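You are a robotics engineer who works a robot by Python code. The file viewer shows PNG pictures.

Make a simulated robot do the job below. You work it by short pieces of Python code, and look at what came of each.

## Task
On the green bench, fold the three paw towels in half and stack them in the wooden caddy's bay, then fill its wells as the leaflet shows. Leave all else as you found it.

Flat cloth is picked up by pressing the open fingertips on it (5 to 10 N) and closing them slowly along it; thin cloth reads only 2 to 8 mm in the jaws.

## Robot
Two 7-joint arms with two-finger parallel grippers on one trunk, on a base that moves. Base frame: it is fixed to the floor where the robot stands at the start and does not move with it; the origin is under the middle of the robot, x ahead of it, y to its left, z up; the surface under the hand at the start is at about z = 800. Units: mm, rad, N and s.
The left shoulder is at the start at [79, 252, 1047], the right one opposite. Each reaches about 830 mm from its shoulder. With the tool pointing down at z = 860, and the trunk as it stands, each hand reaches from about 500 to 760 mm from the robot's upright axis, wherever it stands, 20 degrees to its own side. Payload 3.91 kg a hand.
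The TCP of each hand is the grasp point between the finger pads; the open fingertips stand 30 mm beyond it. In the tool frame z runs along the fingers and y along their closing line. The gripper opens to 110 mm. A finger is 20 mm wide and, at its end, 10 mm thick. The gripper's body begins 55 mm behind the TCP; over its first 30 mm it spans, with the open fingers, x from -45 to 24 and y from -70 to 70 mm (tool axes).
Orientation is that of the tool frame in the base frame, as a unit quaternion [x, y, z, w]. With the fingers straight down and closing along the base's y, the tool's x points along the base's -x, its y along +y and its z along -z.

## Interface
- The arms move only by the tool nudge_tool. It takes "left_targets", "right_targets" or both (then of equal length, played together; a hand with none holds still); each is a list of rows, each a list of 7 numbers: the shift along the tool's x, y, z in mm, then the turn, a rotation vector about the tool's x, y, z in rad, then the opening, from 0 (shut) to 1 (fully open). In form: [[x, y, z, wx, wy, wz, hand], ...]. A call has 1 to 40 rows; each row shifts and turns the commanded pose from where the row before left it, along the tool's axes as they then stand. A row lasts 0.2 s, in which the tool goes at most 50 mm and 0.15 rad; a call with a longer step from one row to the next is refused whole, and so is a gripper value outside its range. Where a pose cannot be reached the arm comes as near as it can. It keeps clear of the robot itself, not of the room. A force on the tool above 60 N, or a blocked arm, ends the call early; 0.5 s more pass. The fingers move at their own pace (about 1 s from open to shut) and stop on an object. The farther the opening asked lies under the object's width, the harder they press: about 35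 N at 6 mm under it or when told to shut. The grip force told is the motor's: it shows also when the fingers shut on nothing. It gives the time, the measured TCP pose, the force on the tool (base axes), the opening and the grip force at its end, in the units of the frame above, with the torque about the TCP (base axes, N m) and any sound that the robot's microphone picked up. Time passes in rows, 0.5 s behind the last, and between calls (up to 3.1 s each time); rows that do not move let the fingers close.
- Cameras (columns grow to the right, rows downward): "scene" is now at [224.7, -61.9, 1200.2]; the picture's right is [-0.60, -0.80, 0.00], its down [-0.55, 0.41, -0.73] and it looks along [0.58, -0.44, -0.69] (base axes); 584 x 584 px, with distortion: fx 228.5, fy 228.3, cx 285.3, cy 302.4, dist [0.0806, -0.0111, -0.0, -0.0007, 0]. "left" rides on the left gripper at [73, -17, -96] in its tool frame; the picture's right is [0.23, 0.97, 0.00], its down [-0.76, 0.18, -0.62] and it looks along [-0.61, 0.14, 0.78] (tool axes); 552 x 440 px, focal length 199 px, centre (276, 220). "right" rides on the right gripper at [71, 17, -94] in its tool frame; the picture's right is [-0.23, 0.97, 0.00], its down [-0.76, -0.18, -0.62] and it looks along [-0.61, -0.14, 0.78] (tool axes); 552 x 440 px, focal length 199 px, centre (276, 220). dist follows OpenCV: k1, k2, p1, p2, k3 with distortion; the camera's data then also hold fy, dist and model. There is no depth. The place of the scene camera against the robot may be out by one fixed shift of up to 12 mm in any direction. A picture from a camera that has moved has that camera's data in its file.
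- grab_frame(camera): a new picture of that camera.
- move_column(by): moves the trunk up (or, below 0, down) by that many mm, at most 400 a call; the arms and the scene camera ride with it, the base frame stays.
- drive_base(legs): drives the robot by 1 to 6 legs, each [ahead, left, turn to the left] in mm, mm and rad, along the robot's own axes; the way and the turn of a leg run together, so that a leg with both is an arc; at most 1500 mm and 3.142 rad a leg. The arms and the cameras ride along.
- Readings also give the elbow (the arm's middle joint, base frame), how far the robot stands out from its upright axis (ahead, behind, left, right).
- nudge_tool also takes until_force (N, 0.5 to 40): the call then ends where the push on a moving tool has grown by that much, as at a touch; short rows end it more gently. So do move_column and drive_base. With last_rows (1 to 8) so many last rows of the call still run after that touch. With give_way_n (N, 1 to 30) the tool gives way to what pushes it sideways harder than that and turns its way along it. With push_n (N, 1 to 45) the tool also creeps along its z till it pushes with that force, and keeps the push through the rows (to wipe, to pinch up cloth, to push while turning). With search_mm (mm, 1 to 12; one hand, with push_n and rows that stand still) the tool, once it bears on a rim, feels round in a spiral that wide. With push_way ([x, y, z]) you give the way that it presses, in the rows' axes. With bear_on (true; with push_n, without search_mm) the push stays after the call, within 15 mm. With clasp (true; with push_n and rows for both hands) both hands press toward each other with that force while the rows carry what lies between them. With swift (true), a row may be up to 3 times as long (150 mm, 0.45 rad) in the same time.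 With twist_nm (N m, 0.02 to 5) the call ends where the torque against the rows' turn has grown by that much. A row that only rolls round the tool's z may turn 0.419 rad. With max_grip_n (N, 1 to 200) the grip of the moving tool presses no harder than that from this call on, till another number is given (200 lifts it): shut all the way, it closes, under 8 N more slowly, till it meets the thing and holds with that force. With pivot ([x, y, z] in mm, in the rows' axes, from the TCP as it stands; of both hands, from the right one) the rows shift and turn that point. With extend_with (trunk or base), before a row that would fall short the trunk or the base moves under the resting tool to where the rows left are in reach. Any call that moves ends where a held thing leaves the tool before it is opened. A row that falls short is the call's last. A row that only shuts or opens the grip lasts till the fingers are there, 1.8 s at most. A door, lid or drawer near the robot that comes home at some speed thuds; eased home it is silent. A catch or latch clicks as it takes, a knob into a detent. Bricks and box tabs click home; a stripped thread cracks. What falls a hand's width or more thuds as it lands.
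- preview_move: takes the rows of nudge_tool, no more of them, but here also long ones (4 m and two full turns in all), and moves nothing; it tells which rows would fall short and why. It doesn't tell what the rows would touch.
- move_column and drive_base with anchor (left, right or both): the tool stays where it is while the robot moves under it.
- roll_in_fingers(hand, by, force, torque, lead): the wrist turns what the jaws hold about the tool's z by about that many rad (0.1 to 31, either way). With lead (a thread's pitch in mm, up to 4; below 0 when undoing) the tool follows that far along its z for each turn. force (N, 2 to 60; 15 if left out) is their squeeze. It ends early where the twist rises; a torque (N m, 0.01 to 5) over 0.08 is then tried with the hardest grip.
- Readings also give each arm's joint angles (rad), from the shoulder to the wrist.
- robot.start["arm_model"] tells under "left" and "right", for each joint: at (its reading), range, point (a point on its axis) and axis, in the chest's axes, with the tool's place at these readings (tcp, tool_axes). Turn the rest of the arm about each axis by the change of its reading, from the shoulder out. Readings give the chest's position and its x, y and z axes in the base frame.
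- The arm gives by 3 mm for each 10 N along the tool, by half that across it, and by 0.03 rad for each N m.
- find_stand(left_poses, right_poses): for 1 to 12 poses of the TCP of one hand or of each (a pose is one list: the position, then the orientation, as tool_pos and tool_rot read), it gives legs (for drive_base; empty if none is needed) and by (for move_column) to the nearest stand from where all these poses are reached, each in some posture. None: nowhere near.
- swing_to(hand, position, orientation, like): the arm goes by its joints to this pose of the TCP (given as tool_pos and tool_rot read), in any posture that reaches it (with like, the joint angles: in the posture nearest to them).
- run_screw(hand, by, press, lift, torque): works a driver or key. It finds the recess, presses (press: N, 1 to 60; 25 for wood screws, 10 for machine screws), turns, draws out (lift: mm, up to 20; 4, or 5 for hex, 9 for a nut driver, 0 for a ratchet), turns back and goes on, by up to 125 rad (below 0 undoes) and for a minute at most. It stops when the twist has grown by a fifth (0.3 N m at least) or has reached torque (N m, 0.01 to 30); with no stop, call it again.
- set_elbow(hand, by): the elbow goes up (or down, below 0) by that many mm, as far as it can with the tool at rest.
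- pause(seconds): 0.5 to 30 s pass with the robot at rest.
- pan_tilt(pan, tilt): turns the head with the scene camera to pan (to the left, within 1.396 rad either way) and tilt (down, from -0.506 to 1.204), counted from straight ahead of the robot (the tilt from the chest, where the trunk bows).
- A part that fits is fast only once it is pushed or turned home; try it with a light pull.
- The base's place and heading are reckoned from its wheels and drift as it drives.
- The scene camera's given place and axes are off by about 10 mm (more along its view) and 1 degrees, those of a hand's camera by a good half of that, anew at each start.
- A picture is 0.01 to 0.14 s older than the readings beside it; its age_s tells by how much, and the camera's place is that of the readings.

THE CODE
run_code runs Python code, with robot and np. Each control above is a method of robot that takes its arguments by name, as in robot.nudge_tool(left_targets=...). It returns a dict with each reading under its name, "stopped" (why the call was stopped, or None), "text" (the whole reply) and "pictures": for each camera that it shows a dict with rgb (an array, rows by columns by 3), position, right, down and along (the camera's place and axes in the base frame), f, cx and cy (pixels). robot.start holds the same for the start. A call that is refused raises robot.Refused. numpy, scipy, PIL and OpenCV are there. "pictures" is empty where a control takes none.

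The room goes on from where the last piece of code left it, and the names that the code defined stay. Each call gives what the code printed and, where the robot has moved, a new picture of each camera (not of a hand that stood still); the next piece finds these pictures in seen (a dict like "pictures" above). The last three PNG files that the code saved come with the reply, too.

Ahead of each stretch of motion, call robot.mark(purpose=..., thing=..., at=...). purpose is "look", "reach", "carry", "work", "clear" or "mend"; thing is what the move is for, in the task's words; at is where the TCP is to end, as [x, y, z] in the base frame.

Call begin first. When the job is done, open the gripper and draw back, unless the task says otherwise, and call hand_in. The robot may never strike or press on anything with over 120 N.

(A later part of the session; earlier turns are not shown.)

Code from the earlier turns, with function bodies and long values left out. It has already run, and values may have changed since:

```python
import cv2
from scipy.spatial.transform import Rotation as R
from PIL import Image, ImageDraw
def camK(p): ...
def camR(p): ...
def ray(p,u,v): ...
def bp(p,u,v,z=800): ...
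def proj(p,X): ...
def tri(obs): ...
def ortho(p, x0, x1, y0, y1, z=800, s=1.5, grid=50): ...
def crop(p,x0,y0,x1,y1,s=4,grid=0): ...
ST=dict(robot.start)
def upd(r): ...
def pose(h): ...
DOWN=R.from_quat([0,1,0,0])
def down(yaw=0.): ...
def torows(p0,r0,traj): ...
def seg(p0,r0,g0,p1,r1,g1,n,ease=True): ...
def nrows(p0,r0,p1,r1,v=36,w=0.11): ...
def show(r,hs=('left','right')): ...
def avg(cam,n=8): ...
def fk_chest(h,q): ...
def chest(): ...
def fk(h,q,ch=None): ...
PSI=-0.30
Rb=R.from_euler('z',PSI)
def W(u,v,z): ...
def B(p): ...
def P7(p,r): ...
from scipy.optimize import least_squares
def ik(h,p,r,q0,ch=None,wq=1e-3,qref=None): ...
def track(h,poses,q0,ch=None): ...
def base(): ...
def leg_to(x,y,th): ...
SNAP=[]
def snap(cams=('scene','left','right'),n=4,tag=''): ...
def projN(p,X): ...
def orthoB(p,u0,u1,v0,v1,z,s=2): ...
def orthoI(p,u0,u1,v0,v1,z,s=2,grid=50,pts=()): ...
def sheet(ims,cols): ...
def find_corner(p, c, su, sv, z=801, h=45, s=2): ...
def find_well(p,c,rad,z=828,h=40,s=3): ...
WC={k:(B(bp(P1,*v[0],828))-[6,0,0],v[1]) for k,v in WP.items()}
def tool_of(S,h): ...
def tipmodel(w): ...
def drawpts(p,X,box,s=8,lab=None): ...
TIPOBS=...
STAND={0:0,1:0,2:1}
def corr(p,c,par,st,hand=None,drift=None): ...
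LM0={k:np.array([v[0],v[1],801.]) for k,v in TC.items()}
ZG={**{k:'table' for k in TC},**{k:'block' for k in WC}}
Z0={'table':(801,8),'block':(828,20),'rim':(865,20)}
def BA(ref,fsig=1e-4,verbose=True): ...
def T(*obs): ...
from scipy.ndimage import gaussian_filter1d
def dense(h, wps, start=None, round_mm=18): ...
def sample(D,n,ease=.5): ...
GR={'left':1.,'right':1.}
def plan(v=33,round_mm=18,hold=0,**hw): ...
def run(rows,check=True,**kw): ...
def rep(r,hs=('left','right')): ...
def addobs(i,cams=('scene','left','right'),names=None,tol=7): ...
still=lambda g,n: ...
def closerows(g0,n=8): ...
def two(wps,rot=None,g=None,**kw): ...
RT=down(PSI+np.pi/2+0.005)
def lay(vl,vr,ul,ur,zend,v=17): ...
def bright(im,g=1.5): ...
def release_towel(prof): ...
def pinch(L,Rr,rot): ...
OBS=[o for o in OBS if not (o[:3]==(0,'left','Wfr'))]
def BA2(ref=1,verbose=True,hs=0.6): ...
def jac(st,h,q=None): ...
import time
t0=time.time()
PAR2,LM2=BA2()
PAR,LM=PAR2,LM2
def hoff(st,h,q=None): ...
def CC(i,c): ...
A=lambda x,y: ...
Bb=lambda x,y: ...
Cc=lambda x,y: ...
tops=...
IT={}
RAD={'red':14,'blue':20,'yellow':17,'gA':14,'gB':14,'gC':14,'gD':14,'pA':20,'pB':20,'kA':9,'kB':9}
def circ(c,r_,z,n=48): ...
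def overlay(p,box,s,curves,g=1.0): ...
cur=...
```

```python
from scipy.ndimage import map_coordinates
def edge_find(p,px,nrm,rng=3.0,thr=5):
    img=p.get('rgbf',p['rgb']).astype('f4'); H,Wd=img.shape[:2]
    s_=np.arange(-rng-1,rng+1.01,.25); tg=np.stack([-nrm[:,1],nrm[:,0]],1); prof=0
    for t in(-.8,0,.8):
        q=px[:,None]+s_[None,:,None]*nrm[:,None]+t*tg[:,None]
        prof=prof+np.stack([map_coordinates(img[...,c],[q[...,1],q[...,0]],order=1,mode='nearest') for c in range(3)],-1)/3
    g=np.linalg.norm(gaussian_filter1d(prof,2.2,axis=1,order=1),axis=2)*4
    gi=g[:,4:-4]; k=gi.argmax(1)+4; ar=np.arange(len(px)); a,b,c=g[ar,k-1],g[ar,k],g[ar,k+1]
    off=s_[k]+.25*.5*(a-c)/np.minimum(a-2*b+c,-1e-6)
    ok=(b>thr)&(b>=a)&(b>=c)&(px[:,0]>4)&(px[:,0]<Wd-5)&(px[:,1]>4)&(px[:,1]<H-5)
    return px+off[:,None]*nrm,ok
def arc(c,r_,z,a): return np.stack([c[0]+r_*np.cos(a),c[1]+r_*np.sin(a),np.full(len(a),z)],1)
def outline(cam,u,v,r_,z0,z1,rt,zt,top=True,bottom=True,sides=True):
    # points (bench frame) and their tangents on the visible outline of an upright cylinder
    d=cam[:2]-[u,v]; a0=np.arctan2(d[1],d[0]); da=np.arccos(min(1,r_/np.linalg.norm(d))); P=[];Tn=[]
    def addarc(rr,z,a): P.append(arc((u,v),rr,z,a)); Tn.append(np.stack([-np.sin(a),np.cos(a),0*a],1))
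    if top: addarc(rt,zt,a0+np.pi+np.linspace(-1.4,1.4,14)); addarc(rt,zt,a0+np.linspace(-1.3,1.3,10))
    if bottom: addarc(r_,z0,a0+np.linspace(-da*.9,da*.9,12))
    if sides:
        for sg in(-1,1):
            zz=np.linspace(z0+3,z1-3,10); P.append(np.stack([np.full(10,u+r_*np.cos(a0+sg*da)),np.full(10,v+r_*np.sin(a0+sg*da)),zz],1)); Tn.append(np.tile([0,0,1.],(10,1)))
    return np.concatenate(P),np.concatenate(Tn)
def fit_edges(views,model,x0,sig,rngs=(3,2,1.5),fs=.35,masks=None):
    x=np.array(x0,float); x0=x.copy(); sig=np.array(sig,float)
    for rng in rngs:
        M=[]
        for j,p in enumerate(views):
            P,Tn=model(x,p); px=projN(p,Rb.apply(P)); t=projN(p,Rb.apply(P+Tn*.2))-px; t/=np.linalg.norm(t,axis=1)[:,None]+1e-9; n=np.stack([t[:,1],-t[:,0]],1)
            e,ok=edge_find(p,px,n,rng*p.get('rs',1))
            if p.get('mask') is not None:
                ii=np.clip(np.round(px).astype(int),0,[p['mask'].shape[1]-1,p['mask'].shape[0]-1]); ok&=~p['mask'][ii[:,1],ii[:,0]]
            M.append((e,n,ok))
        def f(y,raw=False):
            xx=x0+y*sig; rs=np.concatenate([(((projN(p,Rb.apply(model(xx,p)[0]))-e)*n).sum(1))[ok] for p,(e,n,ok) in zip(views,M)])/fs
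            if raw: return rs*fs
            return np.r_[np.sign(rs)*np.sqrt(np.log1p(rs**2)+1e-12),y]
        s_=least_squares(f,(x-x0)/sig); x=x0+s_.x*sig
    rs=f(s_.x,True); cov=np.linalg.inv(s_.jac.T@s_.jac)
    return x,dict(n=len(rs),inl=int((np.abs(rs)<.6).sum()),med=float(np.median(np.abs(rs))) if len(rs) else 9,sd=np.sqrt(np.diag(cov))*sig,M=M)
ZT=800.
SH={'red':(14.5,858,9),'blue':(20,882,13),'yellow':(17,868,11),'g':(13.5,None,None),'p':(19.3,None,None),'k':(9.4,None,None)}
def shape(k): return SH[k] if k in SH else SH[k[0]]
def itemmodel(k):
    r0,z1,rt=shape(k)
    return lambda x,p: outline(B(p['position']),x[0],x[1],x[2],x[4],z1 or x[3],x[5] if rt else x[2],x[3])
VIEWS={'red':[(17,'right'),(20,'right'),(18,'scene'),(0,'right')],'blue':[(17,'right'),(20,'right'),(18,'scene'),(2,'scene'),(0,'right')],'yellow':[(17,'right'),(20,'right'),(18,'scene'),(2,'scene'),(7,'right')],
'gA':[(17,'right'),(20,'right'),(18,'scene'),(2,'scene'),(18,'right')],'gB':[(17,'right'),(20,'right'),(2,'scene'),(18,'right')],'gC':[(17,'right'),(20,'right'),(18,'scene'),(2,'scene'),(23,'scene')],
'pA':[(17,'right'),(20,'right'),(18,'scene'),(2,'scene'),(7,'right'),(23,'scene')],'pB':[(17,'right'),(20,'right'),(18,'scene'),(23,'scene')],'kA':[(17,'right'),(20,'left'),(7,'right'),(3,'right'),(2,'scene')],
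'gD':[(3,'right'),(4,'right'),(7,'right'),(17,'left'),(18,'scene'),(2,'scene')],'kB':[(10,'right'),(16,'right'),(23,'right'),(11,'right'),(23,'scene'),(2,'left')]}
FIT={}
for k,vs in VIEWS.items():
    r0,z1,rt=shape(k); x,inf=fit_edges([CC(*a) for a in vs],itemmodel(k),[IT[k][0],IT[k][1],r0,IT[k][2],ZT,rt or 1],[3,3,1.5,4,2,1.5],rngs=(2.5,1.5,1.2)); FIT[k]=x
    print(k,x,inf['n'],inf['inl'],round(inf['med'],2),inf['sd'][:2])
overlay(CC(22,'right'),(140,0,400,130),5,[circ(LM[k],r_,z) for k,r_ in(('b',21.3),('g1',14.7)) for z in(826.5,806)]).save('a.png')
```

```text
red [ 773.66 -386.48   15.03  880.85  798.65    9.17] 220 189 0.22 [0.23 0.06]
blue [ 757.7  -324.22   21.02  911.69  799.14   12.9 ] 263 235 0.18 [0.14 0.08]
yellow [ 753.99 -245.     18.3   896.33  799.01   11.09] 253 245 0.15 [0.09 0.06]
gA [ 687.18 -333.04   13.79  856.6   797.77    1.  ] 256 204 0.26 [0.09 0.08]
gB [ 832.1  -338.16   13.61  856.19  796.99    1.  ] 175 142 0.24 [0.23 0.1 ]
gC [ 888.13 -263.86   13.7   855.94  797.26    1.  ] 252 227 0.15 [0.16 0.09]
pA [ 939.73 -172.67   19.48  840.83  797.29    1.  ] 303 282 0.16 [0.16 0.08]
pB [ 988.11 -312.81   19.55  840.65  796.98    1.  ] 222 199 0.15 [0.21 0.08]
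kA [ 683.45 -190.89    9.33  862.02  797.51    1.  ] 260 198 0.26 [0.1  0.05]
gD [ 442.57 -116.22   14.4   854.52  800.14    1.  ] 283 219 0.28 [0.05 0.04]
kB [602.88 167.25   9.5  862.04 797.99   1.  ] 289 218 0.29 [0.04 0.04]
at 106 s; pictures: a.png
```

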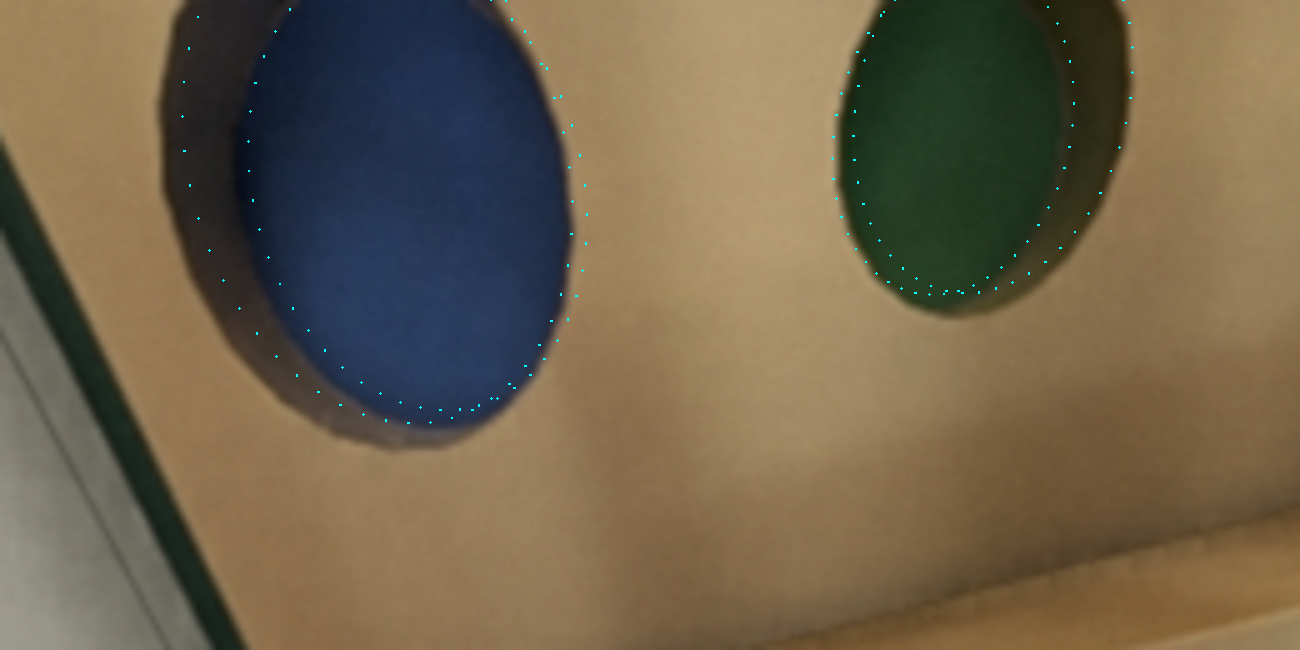

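```python
def wellmodel(z):
    a=np.linspace(0,2*np.pi,32,endpoint=False)
    return lambda x,p:(arc(x[:2],x[2],z,a),np.stack([-np.sin(a),np.cos(a),0*a],1))
WR={'b':22,'y':19,'r':16,'g1':15,'g2':15,'g3':15,'g4':15,'p1':21,'p2':21,'k1':11,'k2':11}
def fit_well(p,k,c=None):
    c=LM[k] if c is None else c
    px=projN(p,circ(c,WR[k],c[2],16)); H,Wd=p['rgb'].shape[:2]
    if ((px[:,0]>3)&(px[:,0]<Wd-3)&(px[:,1]>3)&(px[:,1]<H-3)).mean()<.65: return None
    sc=np.ptp(px,axis=0).max()/(2*WR[k]); q=dict(p); q['rs']=1
    try: x,inf=fit_edges([q],wellmodel(c[2]),[c[0],c[1],WR[k]],[3,3,1.5],rngs=(max(2,3.5*sc),max(1.5,1.5*sc),1.3))
    except Exception: return None
    if inf['inl']<20 or abs(x[2]-WR[k])>1.6: return None
    return x,inf['inl'],sc
WOBS=[]
def addwells(i,c,names=None,verbose=True):
    i=i%len(SNAP); p=CC(i,c); out=[]
    for k in names or WC:
        f=fit_well(p,k)
        if f is None: continue
        x=f[0]; out.append((k,np.round(x[:2]-LM[k][:2],1).tolist(),round(x[2],1),f[1]))
        OBS[:]=[o for o in OBS if o[:3]!=(i,c,k)]; WOBS[:]=[o for o in WOBS if o[:3]!=(i,c,k)]
        WOBS.append((i,c,k,projN(p,circ(x,x[2],LM[k][2],4)[:4]),f[2]))
    if verbose: print(i,c,out)
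for i,c in [(0,'left'),(2,'right'),(3,'right'),(4,'right'),(7,'right'),(8,'right'),(9,'right'),(10,'right'),(13,'right'),(14,'right'),(15,'right'),(16,'right'),(20,'right'),(21,'right'),(22,'right'),(23,'right'),(7,'left'),(17,'left'),(20,'left')]: addwells(i,c)
```

```text
0 left [('g1', [-0.8, -0.6], np.float64(13.5), 32), ('g2', [-0.2, -0.4], np.float64(13.7), 32), ('g3', [0.0, -0.2], np.float64(13.8), 22), ('p1', [-0.3, -0.3], np.float64(20.0), 32), ('p2', [-0.3, -0.2], np.float64(20.0), 32)]
2 right [('b', [-0.2, 0.1], np.float64(21.5), 32), ('y', [-0.7, 0.0], np.float64(18.2), 32), ('g1', [0.5, -0.1], np.float64(14.3), 22), ('g2', [0.1, 0.1], np.float64(14.3), 32), ('g3', [-0.1, 0.1], np.float64(14.3), 32), ('g4', [-0.1, 0.1], np.float64(14.1), 32), ('p2', [0.3, 0.6], np.float64(20.5), 32), ('k1', [0.1, 0.1], np.float64(10.2), 32), ('k2', [0.1, 0.2], np.float64(10.3), 32)]
3 right [('b', [0.6, -0.7], np.float64(21.1), 22), ('y', [-0.7, -0.1], np.float64(18.7), 32), ('r', [-0.2, -0.1], np.float64(15.9), 32), ('g2', [0.6, -0.6], np.float64(14.1), 29), ('g3', [0.1, -0.0], np.float64(14.7), 32), ('g4', [0.1, 0.1], np.float64(14.9), 32), ('p1', [0.2, -0.0], np.float64(20.4), 23), ('k1', [0.0, -0.0], np.float64(10.7), 32), ('k2', [0.2, 0.1], np.float64(10.8), 32)]
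4 right [('b', [0.1, 0.9], np.float64(22.0), 26), ('y', [-0.4, 0.2], np.float64(18.8), 32), ('g2', [1.1, 0.3], np.float64(14.5), 32), ('g3', [0.5, 0.4], np.float64(14.9), 32), ('k1', [0.4, 0.6], np.float64(11.1), 32), ('k2', [0.3, 0.3], np.float64(11.2), 32)]
7 right [('b', [-0.2, 0.0], np.float64(21.5), 32), ('y', [-0.7, -0.0], np.float64(18.8), 32), ('r', [-0.2, 0.2], np.float64(15.8), 32), ('g1', [0.2, -0.2], np.float64(14.4), 32), ('g2', [0.2, -0.1], np.float64(14.5), 32), ('g3', [0.1, 0.1], np.float64(14.6), 32), ('g4', [-0.0, 0.1], np.float64(14.8), 32), ('p1', [-0.1, -0.1], np.float64(20.4), 32), ('p2', [0.0, 0.1], np.float64(20.6), 32), ('k1', [0.1, 0.2], np.float64(10.7), 32), ('k2', [0.3, 0.1], np.float64(10.8), 32)]
8 right [('b', [0.1, 0.2], np.float64(22.0), 32), ('y', [-0.6, 0.3], np.float64(19.3), 32), ('g1', [0.3, 0.1], np.float64(15.0), 32), ('g2', [0.2, 0.2], np.float64(15.1), 32), ('p1', [-0.0, 0.1], np.float64(21.1), 32), ('p2', [0.1, 0.2], np.float64(21.1), 26)]
9 right [('b', [1.2, 0.9], np.float64(22.7), 23)]
10 right [('b', [0.4, 0.5], np.float64(22.3), 32), ('g1', [0.3, 0.3], np.float64(15.3), 32), ('p1', [-0.3, 0.4], np.float64(21.3), 23)]
13 right [('b', [-0.7, -0.5], np.float64(22.0), 32), ('g1', [-0.4, -0.7], np.float64(15.1), 32), ('g2', [-0.3, -0.5], np.float64(15.2), 30), ('p1', [-0.5, -0.6], np.float64(21.1), 32)]
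14 right [('b', [1.2, 1.1], np.float64(22.7), 24), ('g1', [0.4, 0.9], np.float64(15.6), 23)]
15 right [('b', [1.2, 1.1], np.float64(22.7), 23)]
16 right [('b', [0.2, 0.3], np.float64(22.2), 32), ('g1', [0.2, 0.1], np.float64(15.2), 32), ('p1', [0.0, 0.2], np.float64(21.2), 32)]
20 right [('r', [-0.1, -0.4], np.float64(15.0), 32), ('g4', [0.1, -0.0], np.float64(14.1), 32), ('k2', [0.1, -0.0], np.float64(9.8), 32)]
21 right [('b', [-0.0, 0.1], np.float64(21.8), 32), ('y', [-0.8, 0.3], np.float64(19.1), 32), ('g1', [0.1, 0.0], np.float64(14.9), 32), ('g2', [0.1, 0.2], np.float64(14.9), 32), ('g3', [0.0, 0.2], np.float64(15.1), 32), ('p1', [-0.0, 0.1], np.float64(20.9), 32), ('p2', [0.0, 0.3], np.float64(21.1), 32), ('k1', [0.1, 0.1], np.float64(11.1), 32)]
22 right [('b', [1.8, 1.1], np.float64(22.7), 23)]
23 right [('b', [0.3, 0.3], np.float64(22.2), 32), ('g1', [0.3, 0.1], np.float64(15.2), 32), ('p1', [-0.1, 0.1], np.float64(21.2), 31)]
7 left [('g1', [0.3, 0.2], np.float64(15.1), 32), ('p1', [0.2, 0.2], np.float64(21.1), 32)]
17 left [('b', [0.3, 0.1], np.float64(21.6), 32), ('y', [-0.5, -0.0], np.float64(18.9), 32), ('r', [-0.1, 0.1], np.float64(16.1), 32), ('g1', [0.8, -0.5], np.float64(13.9), 30), ('g2', [0.4, 0.1], np.float64(14.6), 32), ('g3', [0.2, 0.1], np.float64(14.8), 32), ('g4', [0.0, 0.1], np.float64(15.0), 32), ('k1', [0.1, 0.1], np.float64(10.7), 32), ('k2', [0.1, 0.1], np.float64(10.9), 32)]
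20 left [('b', [0.2, -0.0], np.float64(21.5), 32), ('y', [-0.6, 0.1], np.float64(18.8), 32), ('r', [-0.1, 0.1], np.float64(15.9), 32), ('g1', [0.4, -0.4], np.float64(14.2), 32), ('g2', [0.4, 0.0], np.float64(14.5), 32), ('g3', [0.2, 0.0], np.float64(14.6), 32), ('g4', [0.1, 0.2], np.float64(14.9), 32), ('p1', [0.3, -0.2], np.float64(20.1), 32), ('p2', [0.2, -0.0], np.float64(20.4), 32), ('k1', [0.2, 0.1], np.float64(10.5), 32), ('k2', [0.2, 0.1], np.float64(10.6), 32)]
at 106 s; pictures: none, as the robot has not moved
```

```python
def wobs_to_obs():
    for i,c,k,px,sc in WOBS:
        p=CC(i,c); X=np.mean([bp(p,*a,LM[k][2]) for a in px],0)
        OBS[:]=[o for o in OBS if o[:3]!=(i,c,k)]; OBS.append((i,c,k,projN(p,X)[0]))
    WOBS.clear()
WOBS[:]=[o for o in WOBS if o[:3] not in((3,'right','b'),(3,'right','g2'),(17,'left','g1'))]
wobs_to_obs()
PAR,LM=BA2(verbose=False); print(PAR['right'],PAR['qright']*1000,PAR['tright'],PAR['block'],PAR['table'],[(s_,PAR[('d',s_)]*[1,1,1000]) for s_ in range(5)])
for k in WC: print(k,LM[k])
for i in (9,14,15,22,23): print(i,PAR[('e',i,'right')][:3],PAR[('e',i,'right')][3:]*1000)
WR={'b':22.4,'y':19.4,'r':16.4,'g1':15.4,'g2':15.4,'g3':15.4,'g4':15.4,'p1':21.4,'p2':21.4,'k1':11.4,'k2':11.4}
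for k,vs in VIEWS.items():
    x,inf=fit_edges([CC(*a) for a in vs],itemmodel(k),FIT[k],[3,3,1.5,4,2,1.5],rngs=(1.5,1.2)); FIT[k]=x; print(k,x,inf['n'],inf['inl'])
def rot(yaw,tilt): return R.from_euler('z',PSI+yaw)*R.from_euler('y',-tilt)*DOWN
q=ST['right_joint angles']
for name,P_,yaw,tilt in (('blue',(758,-324,880),-.3,.35),('b',(847,98,890),0,.35),('yellow',(754,-245,870),-.3,.35),('y',(849,3,880),0,.35),('red',(774,-386,860),-.4,.35),('r',(849,-92,870),0,.35),('gA',(687,-333,860),-.4,.35),('gB',(832,-338,860),-.5,.45),('gC',(888,-264,860),-.4,.5),('g1',(780,108,870),0,.5),('gD',(443,-116,860),0,0),('gD',(443,-116,920),0,0),('gD',(443,-116,860),1.2,.3),('g4',(783,-103,870),0,0)):
    qq,e,a=ik('right',W(*P_),rot(yaw,tilt),np.array([2.2,.5,-1.6,1.2,1.6,-1.4,-2.0]),wq=.01); print(name,qq,round(e,1),round(a,3),B(fk('right',qq)[2][3]))
```

```text
[ -3.6   -6.6  -13.42   0.    -0.    -0.01  -0.  ] [ 2.77  5.35  3.35 -7.42  0.84 -3.24 -3.62] [ 0.14 -1.32  0.02] [826.84] [802.87] [(0, array([-1.73, -1.01,  0.34])), (1, array([-0.,  0., -0.])), (2, array([0.51, 1.98, 1.99])), (3, array([ 1.53, -3.04, -0.73])), (4, array([-0.67,  0.44,  1.91]))]
b [847.69  98.99 826.84]
y [848.73   3.61 826.84]
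r [849.96 -91.57 826.84]
g1 [781.1  108.1  826.84]
g2 [782.1   37.82 826.84]
g3 [782.89 -32.33 826.84]
g4 [ 783.82 -102.52  826.84]
p1 [718.94 102.2  826.84]
p2 [719.9   27.01 826.84]
k1 [720.86 -46.11 826.84]
k2 [ 721.61 -106.24  826.84]
9 [-0.09  0.01 -0.03] [ 0.04  0.02 -0.11]
14 [-0.02 -0.25 -0.36] [ 0.31 -0.07  0.24]
15 [-0.1  -0.14  0.01] [-0.06  0.04 -0.08]
22 [-0.48  0.03 -0.09] [ 0.12  0.24 -0.55]
23 [ 0.17 -0.11  0.06] [-0.29 -0.37  0.23]
red [ 774.33 -386.43   15.07  881.27  799.14    9.18] 217 191
blue [ 758.48 -324.15   21.04  911.91  799.38   12.92] 263 236
yellow [ 754.74 -244.81   18.31  896.53  799.11   11.11] 252 245
gA [ 687.91 -332.99   13.79  856.83  798.      1.  ] 253 205
gB [ 832.89 -338.08   13.58  856.46  797.23    1.  ] 175 140
gC [ 889.03 -263.58   13.72  856.16  797.36    1.  ] 254 230
pA [ 940.57 -172.28   19.47  841.13  797.51    1.  ] 303 281
pB [ 989.06 -312.5    19.56  840.93  797.15    1.  ] 221 199
kA [ 684.05 -190.68    9.34  862.21  797.63    1.  ] 261 199
gD [ 443.   -116.19   14.28  855.17  799.56    1.  ] 290 218
kB [603.34 167.29   9.48 861.96 797.36   1.  ] 310 229
blue [ 2.15  1.21 -1.55  1.32  1.42 -1.27  0.43] 0.0 0.0 [ 387.22 -308.95 1051.98]
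b [ 2.13  0.41 -1.48  1.27  1.27 -1.41  0.87] 0.0 0.0 [ 558.12 -113.62 1047.74]
yellow [ 2.1   1.19 -1.51  1.55  1.33 -1.31  0.69] 0.0 0.0 [ 393.66 -305.67 1045.23]
y [ 2.11  0.61 -1.48  1.32  1.3  -1.36  0.73] 0.0 0.0 [ 531.28 -173.71 1042.65]
red [ 2.13  1.12 -1.59  1.01  1.48 -1.21  0.3 ] 0.0 0.0 [ 412.5  -295.25 1047.35]
r [ 2.09  0.77 -1.48  1.28  1.34 -1.3   0.53] 0.0 0.0 [ 501.81 -216.99 1038.95]
gA [ 2.13  1.43 -1.59  1.6   1.37 -1.25  0.62] 0.0 0.0 [ 319.6  -333.28 1049.1 ]
gB [ 2.55  0.83 -2.55  0.97 -1.16  0.81 -2.63] 0.0 0.0 [ 469.6  -242.04 1120.42]
gC [ 2.07  0.79 -1.49  0.88  1.26 -1.12  0.54] 0.0 0.0 [ 495.56 -224.18 1033.17]
g1 [ 1.82  0.52 -1.18  1.72  0.87 -1.59  1.05] 0.0 0.0 [ 532.22 -148.21  965.41]
gD [ 1.95  1.65 -1.39  2.49  1.65 -1.57  0.85] 17.3 0.082 [ 246.96 -342.59 1055.3 ]
gD [ 2.12  1.63 -1.28  2.49  1.84 -1.74  0.89] 13.9 0.063 [ 250.1  -342.44 1059.18]
gD [ 2.06  1.88 -1.55  2.49  1.76 -1.28 -0.62] 10.4 0.049 [ 170.69 -335.14 1057.66]
g4 [ 2.24  0.78 -1.71  1.27  1.66 -1.52  0.49] 0.0 0.0 [ 498.03 -220.95 1071.69]
at 106 s; pictures: none, as the robot has not moved
```

```python
CUR=4
def drift(): return PAR.get(('d',CUR),np.zeros(3))
def true_pose(h,st=None):
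    st=st or ST; p=np.array(st[h+'_tool_pos'],float); r_=R.from_quat(st[h+'_tool_rot']); o=hoff(st,h); d=drift(); b=st['robot x, y, heading']
    p=p+o[:3]; r_=R.from_rotvec(o[3:])*r_; Rd=R.from_euler('z',d[2]); c=np.array([b[0],b[1],0])
    return c+Rd.apply(p-c)+[d[0],d[1],0],Rd*r_
QSEED={'right':np.array([2.15,.8,-1.55,1.3,1.4,-1.3,.5]),'left':np.array([2.3,.5,-1.7,1.8,-1.45,1.45,-.4])}
def told(h,p,r_,near=False):
    d=drift(); b=base(); c=np.array([b[0],b[1],0]); Rd=R.from_euler('z',-d[2])
    p=c+Rd.apply(np.array(p)-[d[0],d[1],0]-c); r_=Rd*r_
    q,e,a=ik(h,p,r_,np.array(ST[h+'_joint angles']) if near else QSEED[h],wq=.01); o=hoff(ST,h,q)
    return p-o[:3],R.from_rotvec(-o[3:])*r_
def wp(h,P_,r_,g=None,near=False):
    p,rr=told(h,W(*P_),r_,near); return (p,rr,g)
def grasp_tcp(k,r_,zc,zt=18):
    return np.array([FIT[k][0],FIT[k][1],zc])-B(r_.apply([0,0,zt]))
GP={'blue':dict(yaw=-.45,tilt=.35,zc=865,g=.56,well='b',pyaw=0),'yellow':dict(yaw=-.35,tilt=.35,zc=853,g=.5,well='y',pyaw=-.1),'red':dict(yaw=-.45,tilt=.35,zc=845,g=.45,well='r',pyaw=-.15)}
k='blue'; G=GP[k]; rg=rot(G['yaw'],G['tilt']); tg=grasp_tcp(k,rg,G['zc']); print(tg)
robot.mark(purpose='reach',thing='blue shampoo bottle',at=list(W(*tg)))
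rows=plan(v=36,right=[wp('right',(725,-60,992),rot(.55,.18),.5),wp('right',tg+[-4,10,100],rg,G['g']),wp('right',tg+[0,0,72],rg,G['g'])],left=[(W(570,620,1000),RT,.4)])
print(len(rows['right_targets']))
r=run(rows); S=snap(('scene','right'),tag='pre blue'); STAND[len(SNAP)-1]=CUR; print(ST['right_joint angles'])
def measure_item(k,i=-1,c='right',show_=True):
    p=CC(i,c); p['mask']=handmask(SNAP[i]['st'],c,p)
    x,inf=fit_edges([p],itemmodel(k),FIT[k],[3,3,.3,1,1,.3],rngs=(5,2.5,1.5))
    print(k,'fit',x,'delta',x[:2]-FIT[k][:2],inf['n'],inf['inl'],inf['sd'][:2])
    if show_:
        P,_=itemmodel(k)(x,p); px=projN(p,Rb.apply(P)); lo=np.maximum(px.min(0)-30,0).astype(int); hi=np.minimum(px.max(0)+30,[552,440]).astype(int)
        overlay(p,(lo[0],lo[1],hi[0],hi[1]),4,[Rb.apply(P)]).save('a.png')
    return x
def handmask(st,h,p):
    t,r_=true_pose(h,st); w=st[h+'_width']; m=np.zeros(p['rgb'].shape[:2],'u1')
    boxes=[((-11,11),(s_*w/2,s_*(w/2+11)),(8,31)) for s_ in(-1,1)]+[((-11,11),(s_*w/2,s_*(w/2+17)),(-55,12)) for s_ in(-1,1)]+[((-45,24),(-70,70),(-75,-54))]
    for bx in boxes:
        c=np.array([[a,b,cc] for a in bx[0] for b in bx[1] for cc in bx[2]]); px=projN(p,t+r_.apply(c))
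        cv2.fillConvexPoly(m,cv2.convexHull(px.astype('i4')),1)
    return cv2.dilate(m,np.ones((5,5),'u1')).astype(bool)
x=measure_item('blue')
```

```text
[ 752.92 -321.47  881.91]
20
t 110.2 stopped: None {}
  right [ 754.39 -316.71  951.2 ] z-axis [0.313, -0.147, -0.938] F [-0.18  0.26 -0.2 ] M [-0.03 -0.03 -0.01] w 60.8 g 0.1
  left [569.65 620.56 999.2 ] z-axis [-0.004, -0.009, -1.0] F [ 0.29  0.09 -0.3 ] M [-0.01  0.04  0.  ] w 44.1 g 0.0
[2.347, 1.189, -1.606, 1.337, 1.414, -1.44, 0.59]
blue fit [ 757.51 -324.94   21.05  911.67  799.38   12.76] delta [-0.96 -0.79] 15 8 [0.82 0.54]
at 110 s; pictures: scene, right, left, a.png
```

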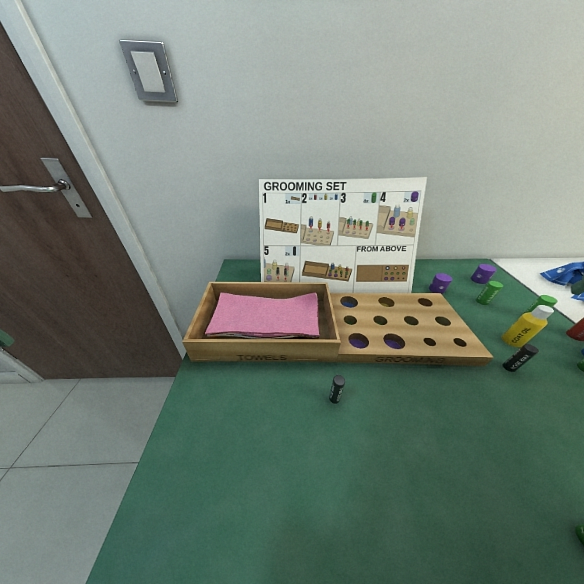

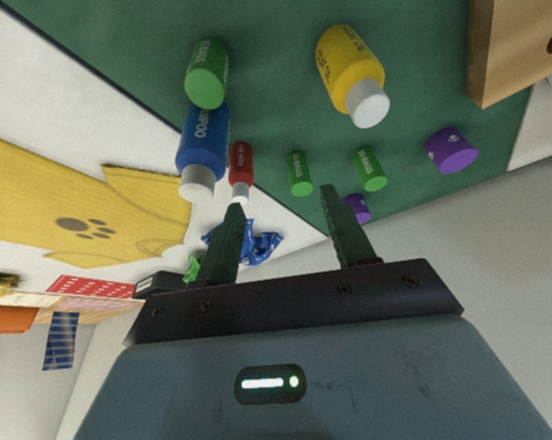

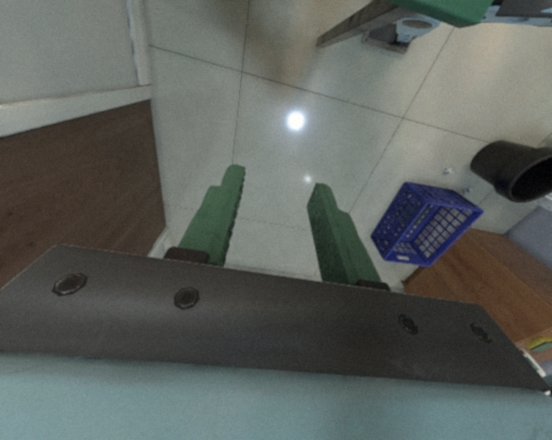

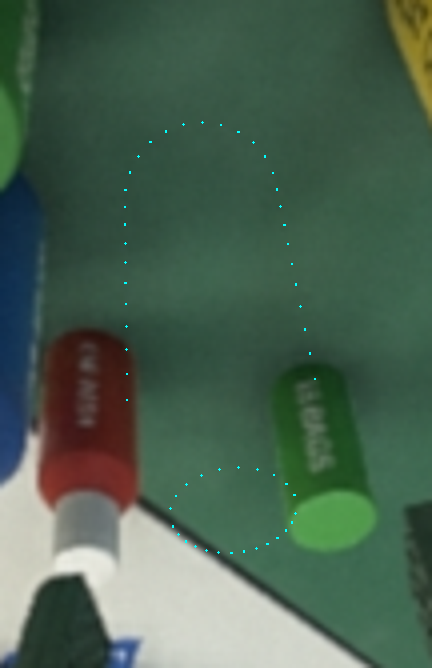

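```python
print(r['text'])
p=CC(-1,'right')
cur=[Rb.apply(itemmodel(k)(FIT[k],p)[0]) for k in FIT if k not in('gD','kB')]
overlay(p,(150,0,500,260),4,cur).save('a.png')
sheet([crop(SNAP[23]['scene'],464,250,584,390,5,10),crop(SNAP[-1]['scene'],464,250,584,390,5,10)],2).save('b.png')
D_=dense('right',[(W(0,0,0),None,None)])
pp,rr=tool_of(SNAP[23],'right')
for rw in rows['right_targets']:
    pp=pp+rr.apply(rw[:3]); rr=rr*R.from_rotvec(rw[3:6]); print(B(pp),B(pp+rr.apply([0,0,30])),round(rw[6],2))
```

```text
time: 110.2
left_tool_pos: [727.6, 424.5, 999.2]
left_tool_rot: [-0.597, 0.802, -0.001, -0.005]
left_ft_force: [0.3, 0.0, -0.3]
left_moment: [0.0, 0.04, 0.0]
left_width: 44.1
left_grip_force: 0.0
left_joint angles: [2.531, 1.307, -1.553, 2.059, -1.281, 1.861, -0.768]
left_elbow: [569.0, 670.9, 1092.8]
right_tool_pos: [627.1, -525.5, 951.2]
right_tool_rot: [0.357, 0.918, -0.063, 0.164]
right_ft_force: [-0.1, 0.3, -0.2]
right_moment: [-0.04, -0.02, -0.01]
right_width: 60.8
right_grip_force: 0.1
right_joint angles: [2.347, 1.189, -1.606, 1.337, 1.414, -1.44, 0.59]
right_elbow: [282.9, -407.0, 1078.0]
left joints allow a turn about the tool's z of: [2.269, -3.665]
right joints allow a turn about the tool's z of: [2.443, -3.491]
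trunk travel left (down, up): [-312.0, 202.0]
robot x, y, heading: [226.1, 184.8, -0.295]
stands out: [620.0, 310.0, 640.0, 620.0]
chest position: [285.1, 166.8, 1060.2]
chest axes: [[0.8019, -0.2453, -0.5448], [0.2925, 0.9563, 0.0], [0.521, -0.1594, 0.8385]]
head pan, tilt: [-0.002, 0.719]
stops so far: 1
[730.67 189.56 988.27] [730.76 189.75 958.27] 0.41
[730.18 171.16 988.36] [730.5  171.68 958.36] 0.41
[729.61 149.61 988.46] [730.23 150.49 958.48] 0.42
[728.97 125.1  988.57] [729.95 126.36 958.62] 0.43
[728.25  97.91 988.7 ] [729.68  99.55 958.78] 0.44
[727.48  68.38 988.84] [729.44  70.37 958.97] 0.45
[726.65  36.89 988.99] [729.21  39.2  959.19] 0.46
[725.78   3.91 989.14] [729.01   6.45 959.43] 0.48
[724.89 -30.11 989.3 ] [728.83 -27.41 959.69] 0.49
[725.16 -64.49 989.08] [729.92 -61.89 959.58] 0.5
[728.64 -98.45 987.82] [734.44 -96.54 958.45] 0.51
[ 732.12 -131.9   986.56] [ 738.83 -130.79  957.34] 0.52
[ 735.5  -164.34  985.34] [ 742.97 -164.11  956.28] 0.53
[ 738.72 -195.3   984.17] [ 746.8  -196.01  955.29] 0.53
[ 741.74 -224.35  983.08] [ 750.29 -225.98  954.37] 0.54
[ 744.52 -251.09  982.07] [ 753.4  -253.63  953.53] 0.55
[ 747.02 -275.19  981.17] [ 756.12 -278.57  952.78] 0.55
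[ 749.24 -296.28  980.15] [ 758.45 -300.41  951.9 ] 0.56
[ 751.69 -309.9   969.87] [ 760.94 -314.4   941.69] 0.56
[ 754.27 -316.66  951.88] [ 763.51 -321.14  923.69] 0.56
at 110 s; pictures: a.png, b.png
```

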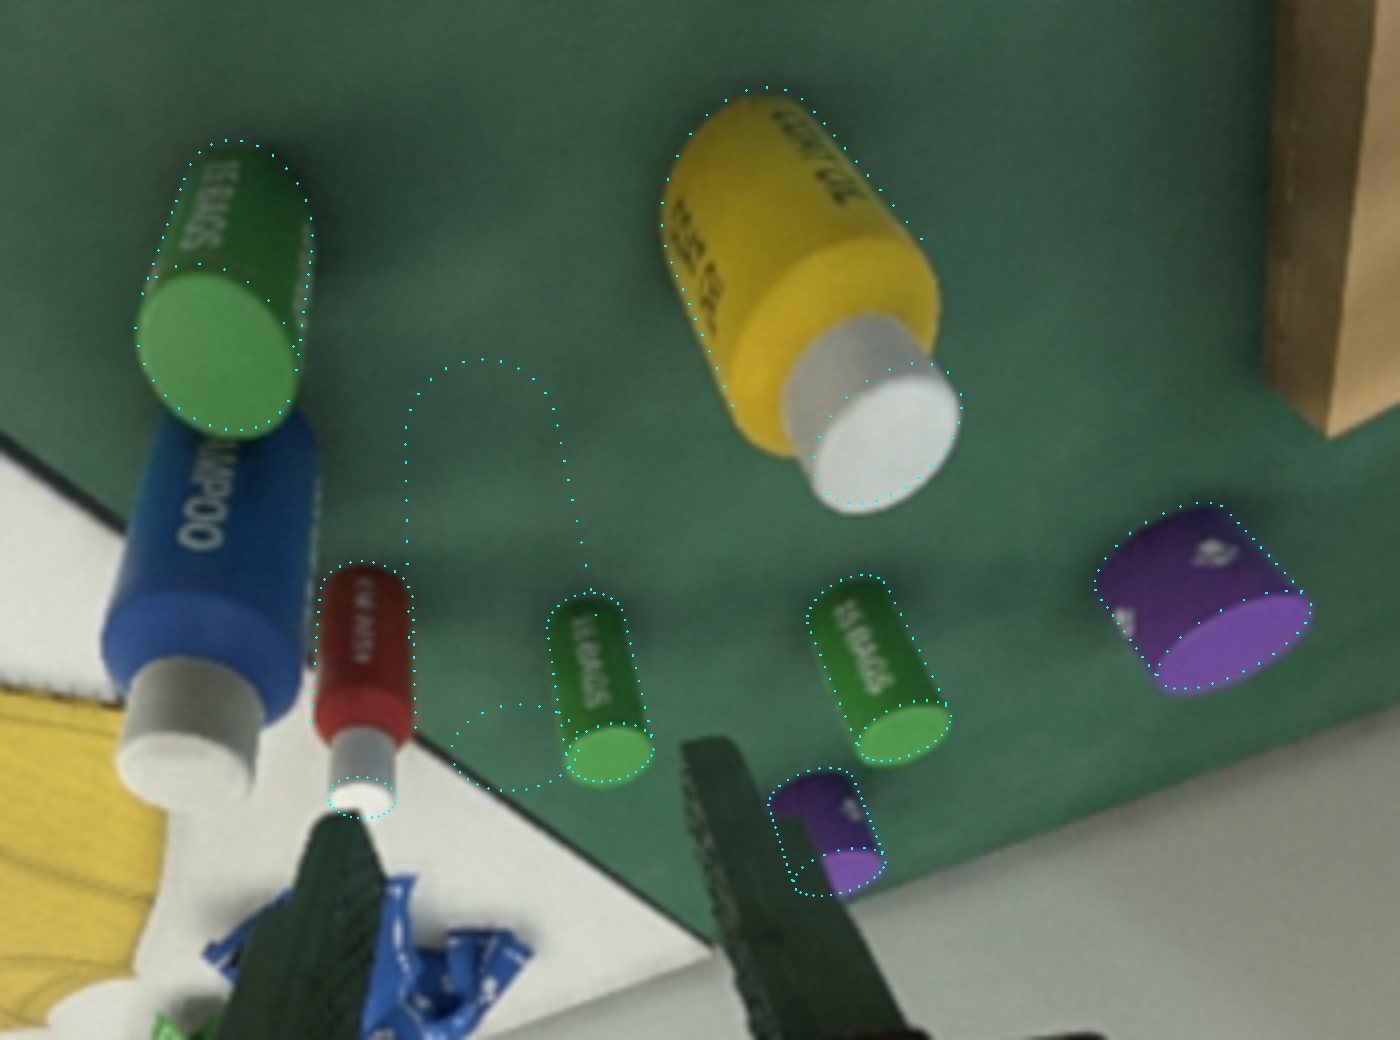

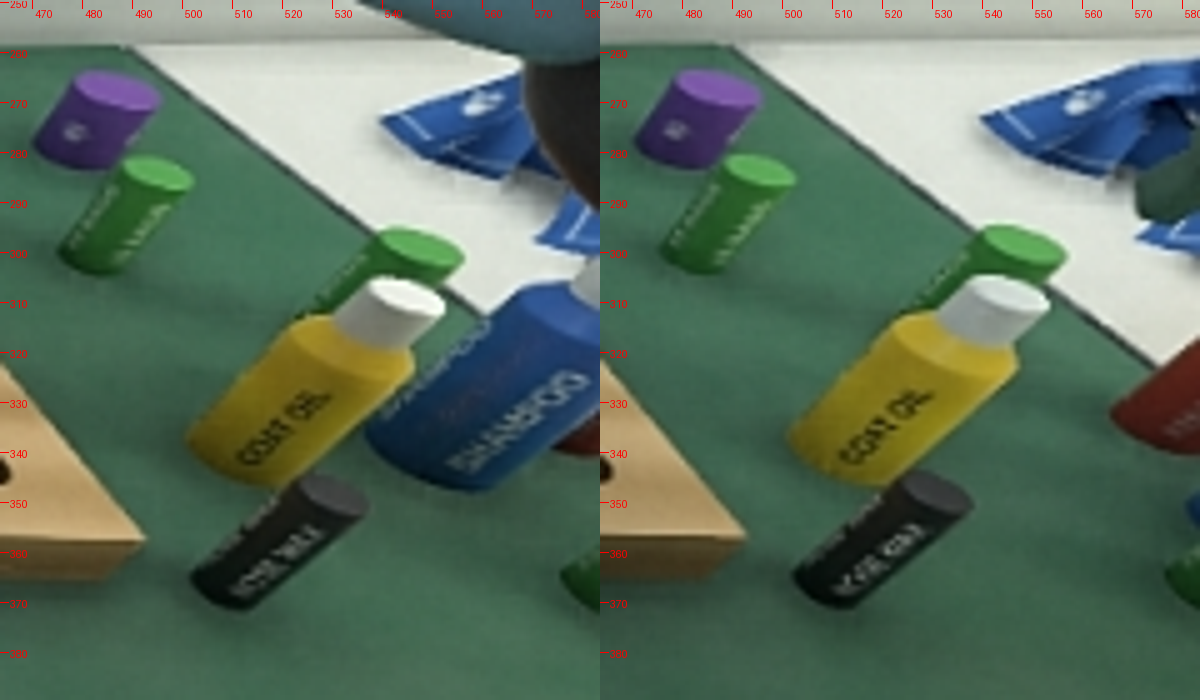

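```python
robot.mark(purpose='look',thing='blue shampoo bottle',at=list(pose('right')[0]))
r=upd(robot.pan_tilt(pan=-0.5,tilt=0.72))
S=snap(('scene','right'),tag='blue moved'); STAND[len(SNAP)-1]=CUR
p=CC(-1,'right'); X=B(bp(p,196.8,190.5,912)); print(X)
FIT['blue'][:2]=X[:2]; x=measure_item('blue')
for k in('yellow','red','gA','gB','gC'): measure_item(k,show_=False)
ps=CC(-1,'scene'); px=projN(ps,W(760,-320,850))[0].astype(int)
overlay(ps,(px[0]-90,px[1]-70,px[0]+90,px[1]+60),6,[Rb.apply(itemmodel(k)(x if k=='blue' else FIT[k],ps)[0]) for k in('blue','red','yellow','gA')]).save('b.png')
```

```text
[ 717.71 -373.94  912.  ]
blue fit [ 718.48 -376.36   20.67  913.04  798.44   12.64] delta [ 0.77 -2.42] 46 32 [0.31 0.54]
yellow fit [ 755.95 -245.63   18.5   897.12  798.94   10.98] delta [ 1.21 -0.82] 56 55 [0.4  0.06]
red fit [ 775.2  -387.48   14.46  881.83  798.24    8.68] delta [ 0.88 -1.06] 41 33 [0.46 0.5 ]
gA fit [ 688.78 -333.75   13.83  857.65  797.48    1.  ] delta [ 0.87 -0.75] 54 35 [0.14 0.3 ]
gB fit [ 834.34 -339.61   13.58  856.67  797.27    1.  ] delta [ 1.44 -1.53] 56 50 [0.64 0.32]
gC fit [ 890.57 -264.56   13.77  856.53  797.31    1.  ] delta [ 1.54 -0.98] 56 50 [0.83 0.1 ]
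at 111 s; pictures: scene, a.png, b.png
```

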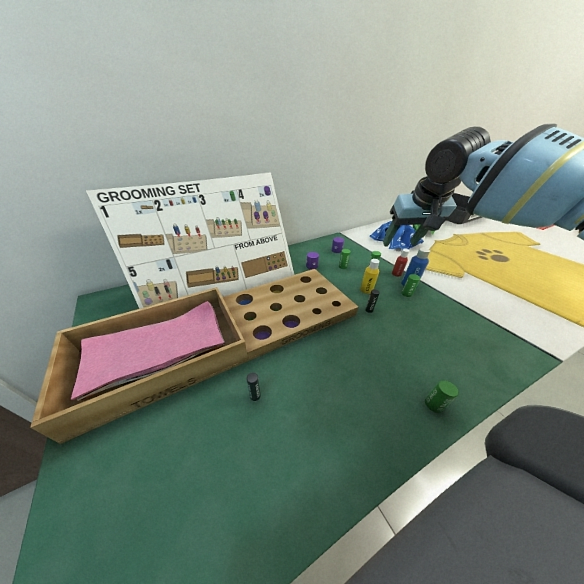

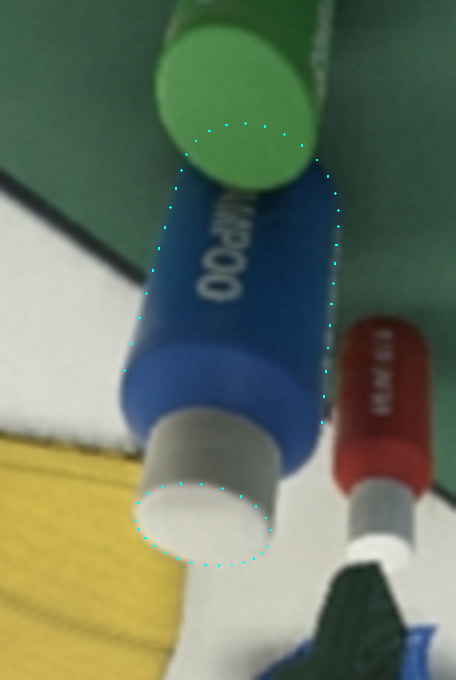

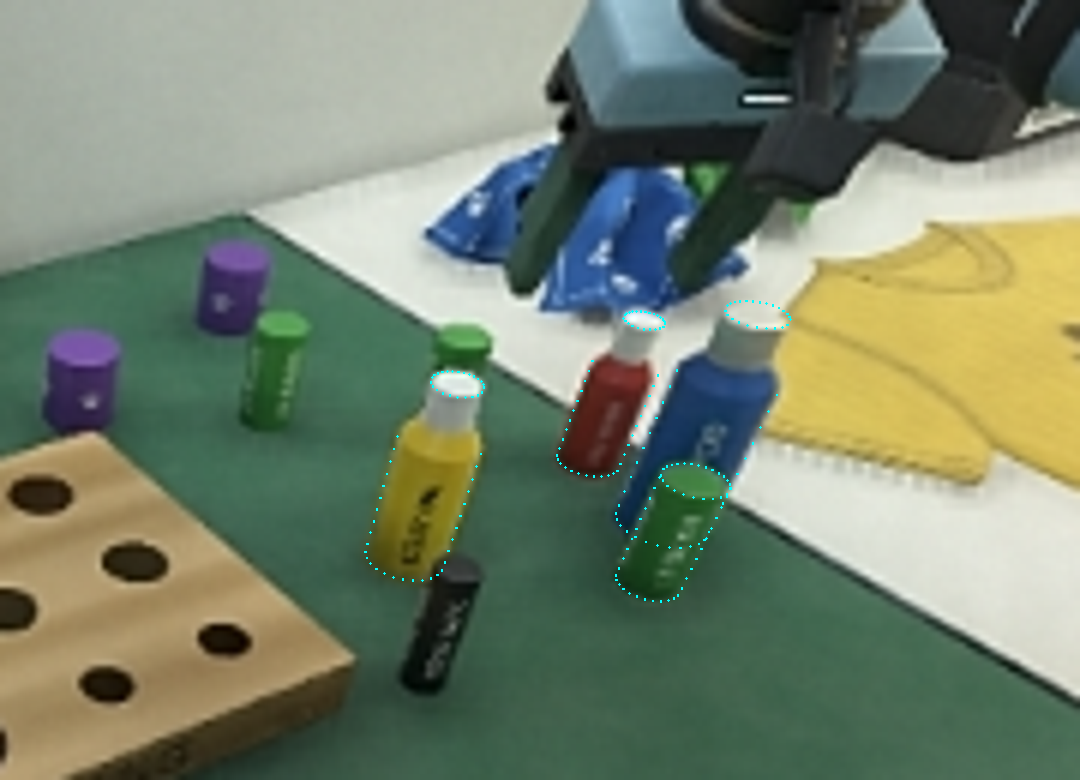

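```python
FIT['blue'][:2]=x[:2]-[1,-.9]
k='blue'; G=GP[k]; G['yaw']=-.58; rg=rot(G['yaw'],G['tilt']); tg=grasp_tcp(k,rg,G['zc']); print(tg)
robot.mark(purpose='reach',thing='blue shampoo bottle',at=list(W(*tg)))
rows=plan(v=22,round_mm=10,right=[wp('right',tg+[22,28,82],rot(-.5,.35),G['g']),wp('right',tg+[0,0,78],rg,G['g']),wp('right',tg+[0,0,50],rg,G['g'])])
r=run(rows); S=snap(('right',),tag='pre blue'); STAND[len(SNAP)-1]=CUR
x=measure_item('blue')
```

```text
[ 712.32 -372.08  881.91]
t 112.9 stopped: None {}
  right [ 713.9  -367.54  930.  ] z-axis [0.285, -0.186, -0.94] F [-0.26 -0.18  0.1 ] M [ 0.02 -0.02  0.01] w 60.8 g 0.0
blue fit [ 718.52 -376.63   20.96  912.7   798.99   12.85] delta [ 1.04 -1.17] 46 28 [0.43 0.39]
at 113 s; pictures: scene, right, a.png
```

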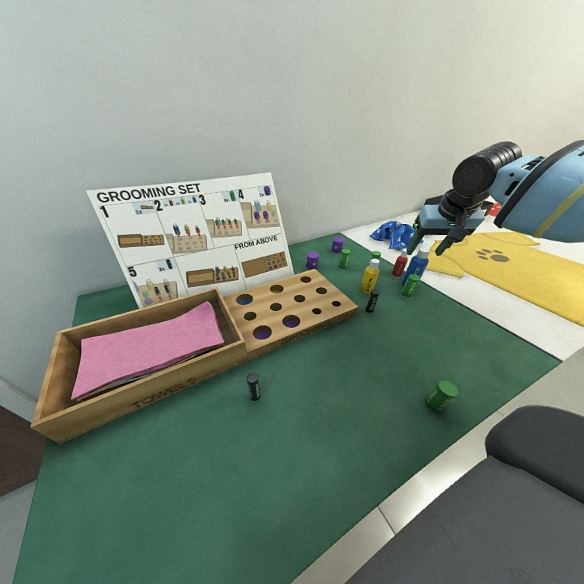

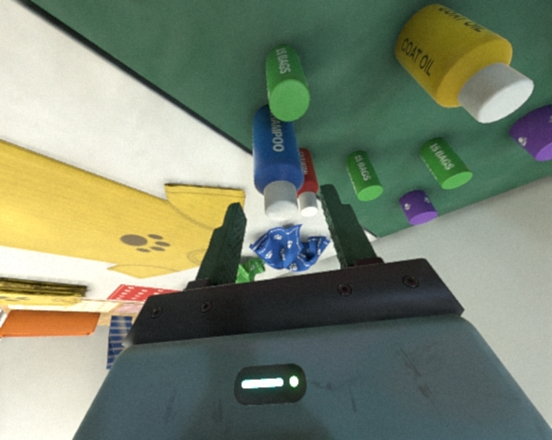

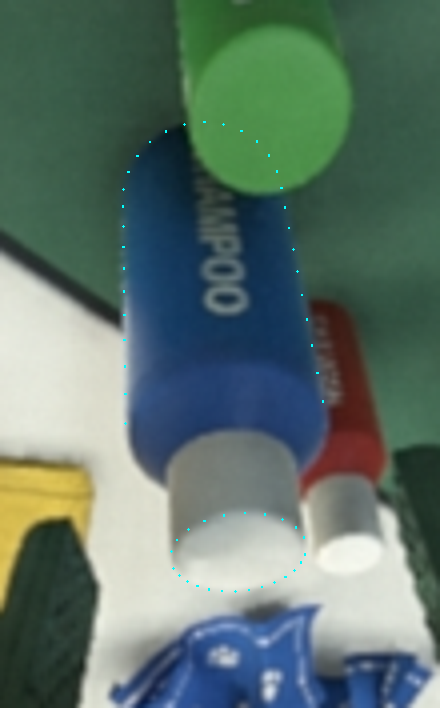

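```python
ZT=797.6
HELD={}
def descend_grip(k,x,h='right',force=22):
    G=GP[k]; rg=rot(G['yaw'],G['tilt']); tg=np.array([x[0],x[1],G['zc']])-B(rg.apply([0,0,G.get('zt',18)]))
    cur=B(true_pose(h)[0])
    rows=plan(v=20,round_mm=6,**{h:[wp(h,[tg[0],tg[1],.5*(cur[2]+tg[2])],rg,None,True),wp(h,tg,rg,None,True)]})
    rows[h+'_targets']+=still(GR[h],1)+still(0,1)
    r=run(rows,max_grip_n=force)
    t,rr=true_pose(h); b=rr.inv().apply(W(x[0],x[1],ZT)-t); print(' bottom in tool',b); b[1]=0
    up=rr.inv().apply([0,0,1.]); up[1]=0; up/=np.linalg.norm(up)
    HELD[h]=dict(k=k,b=b,up=up,tilt=np.arctan2(-up[0],-up[2])); return r
def held_pose(h,bottom,yaw):
    H=HELD[h]; rr=rot(yaw,H['tilt']); return np.array(bottom,float)-B(rr.apply(H['b'])),rr
def hwp(h,bottom,yaw,near=False):
    p,rr=held_pose(h,bottom,yaw); return wp(h,p,rr,0,near)
r=descend_grip('blue',x); print(HELD)
S=snap(('right',),tag='grip blue'); STAND[len(SNAP)-1]=CUR
assert 38<ST['right_width']<46
w=LM['b']; robot.mark(purpose='carry',thing='blue shampoo bottle to its well',at=list(W(*held_pose('right',(w[0],w[1],806),0)[0])))
rows=plan(v=32,round_mm=22,right=[hwp('right',(x[0],x[1],885),-.58),hwp('right',(x[0]+10,x[1]+45,916),-.52),hwp('right',(770,-190,916),-.35),hwp('right',(w[0]-6,w[1]-35,885),-.03),hwp('right',(w[0],w[1],866),0),hwp('right',(w[0],w[1],838),0)])
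r=run(rows); S=snap(('right','scene'),tag='hover blue'); STAND[len(SNAP)-1]=CUR
```

```text
t 114.9 stopped: None {}
  right [ 714.75 -367.91  879.9 ] z-axis [0.282, -0.19, -0.94] F [-0.07 -0.13  0.1 ] M [-0.   -0.02  0.  ] w 41.3 g 19.7
 bottom in tool [22.94 -0.07 81.54]
{'right': {'k': 'blue', 'b': array([22.94,  0.  , 81.54]), 'up': array([-0.34,  0.  , -0.94]), 'tilt': np.float64(0.3482920490517643)}}
t 119.3 stopped: None {}
  right [838.31 103.67 919.9 ] z-axis [0.339, 0.001, -0.941] F [-0.26 -0.18 -1.1 ] M [ 0.02 -0.03  0.01] w 41.0 g 19.5
at 119 s; pictures: scene, right
```

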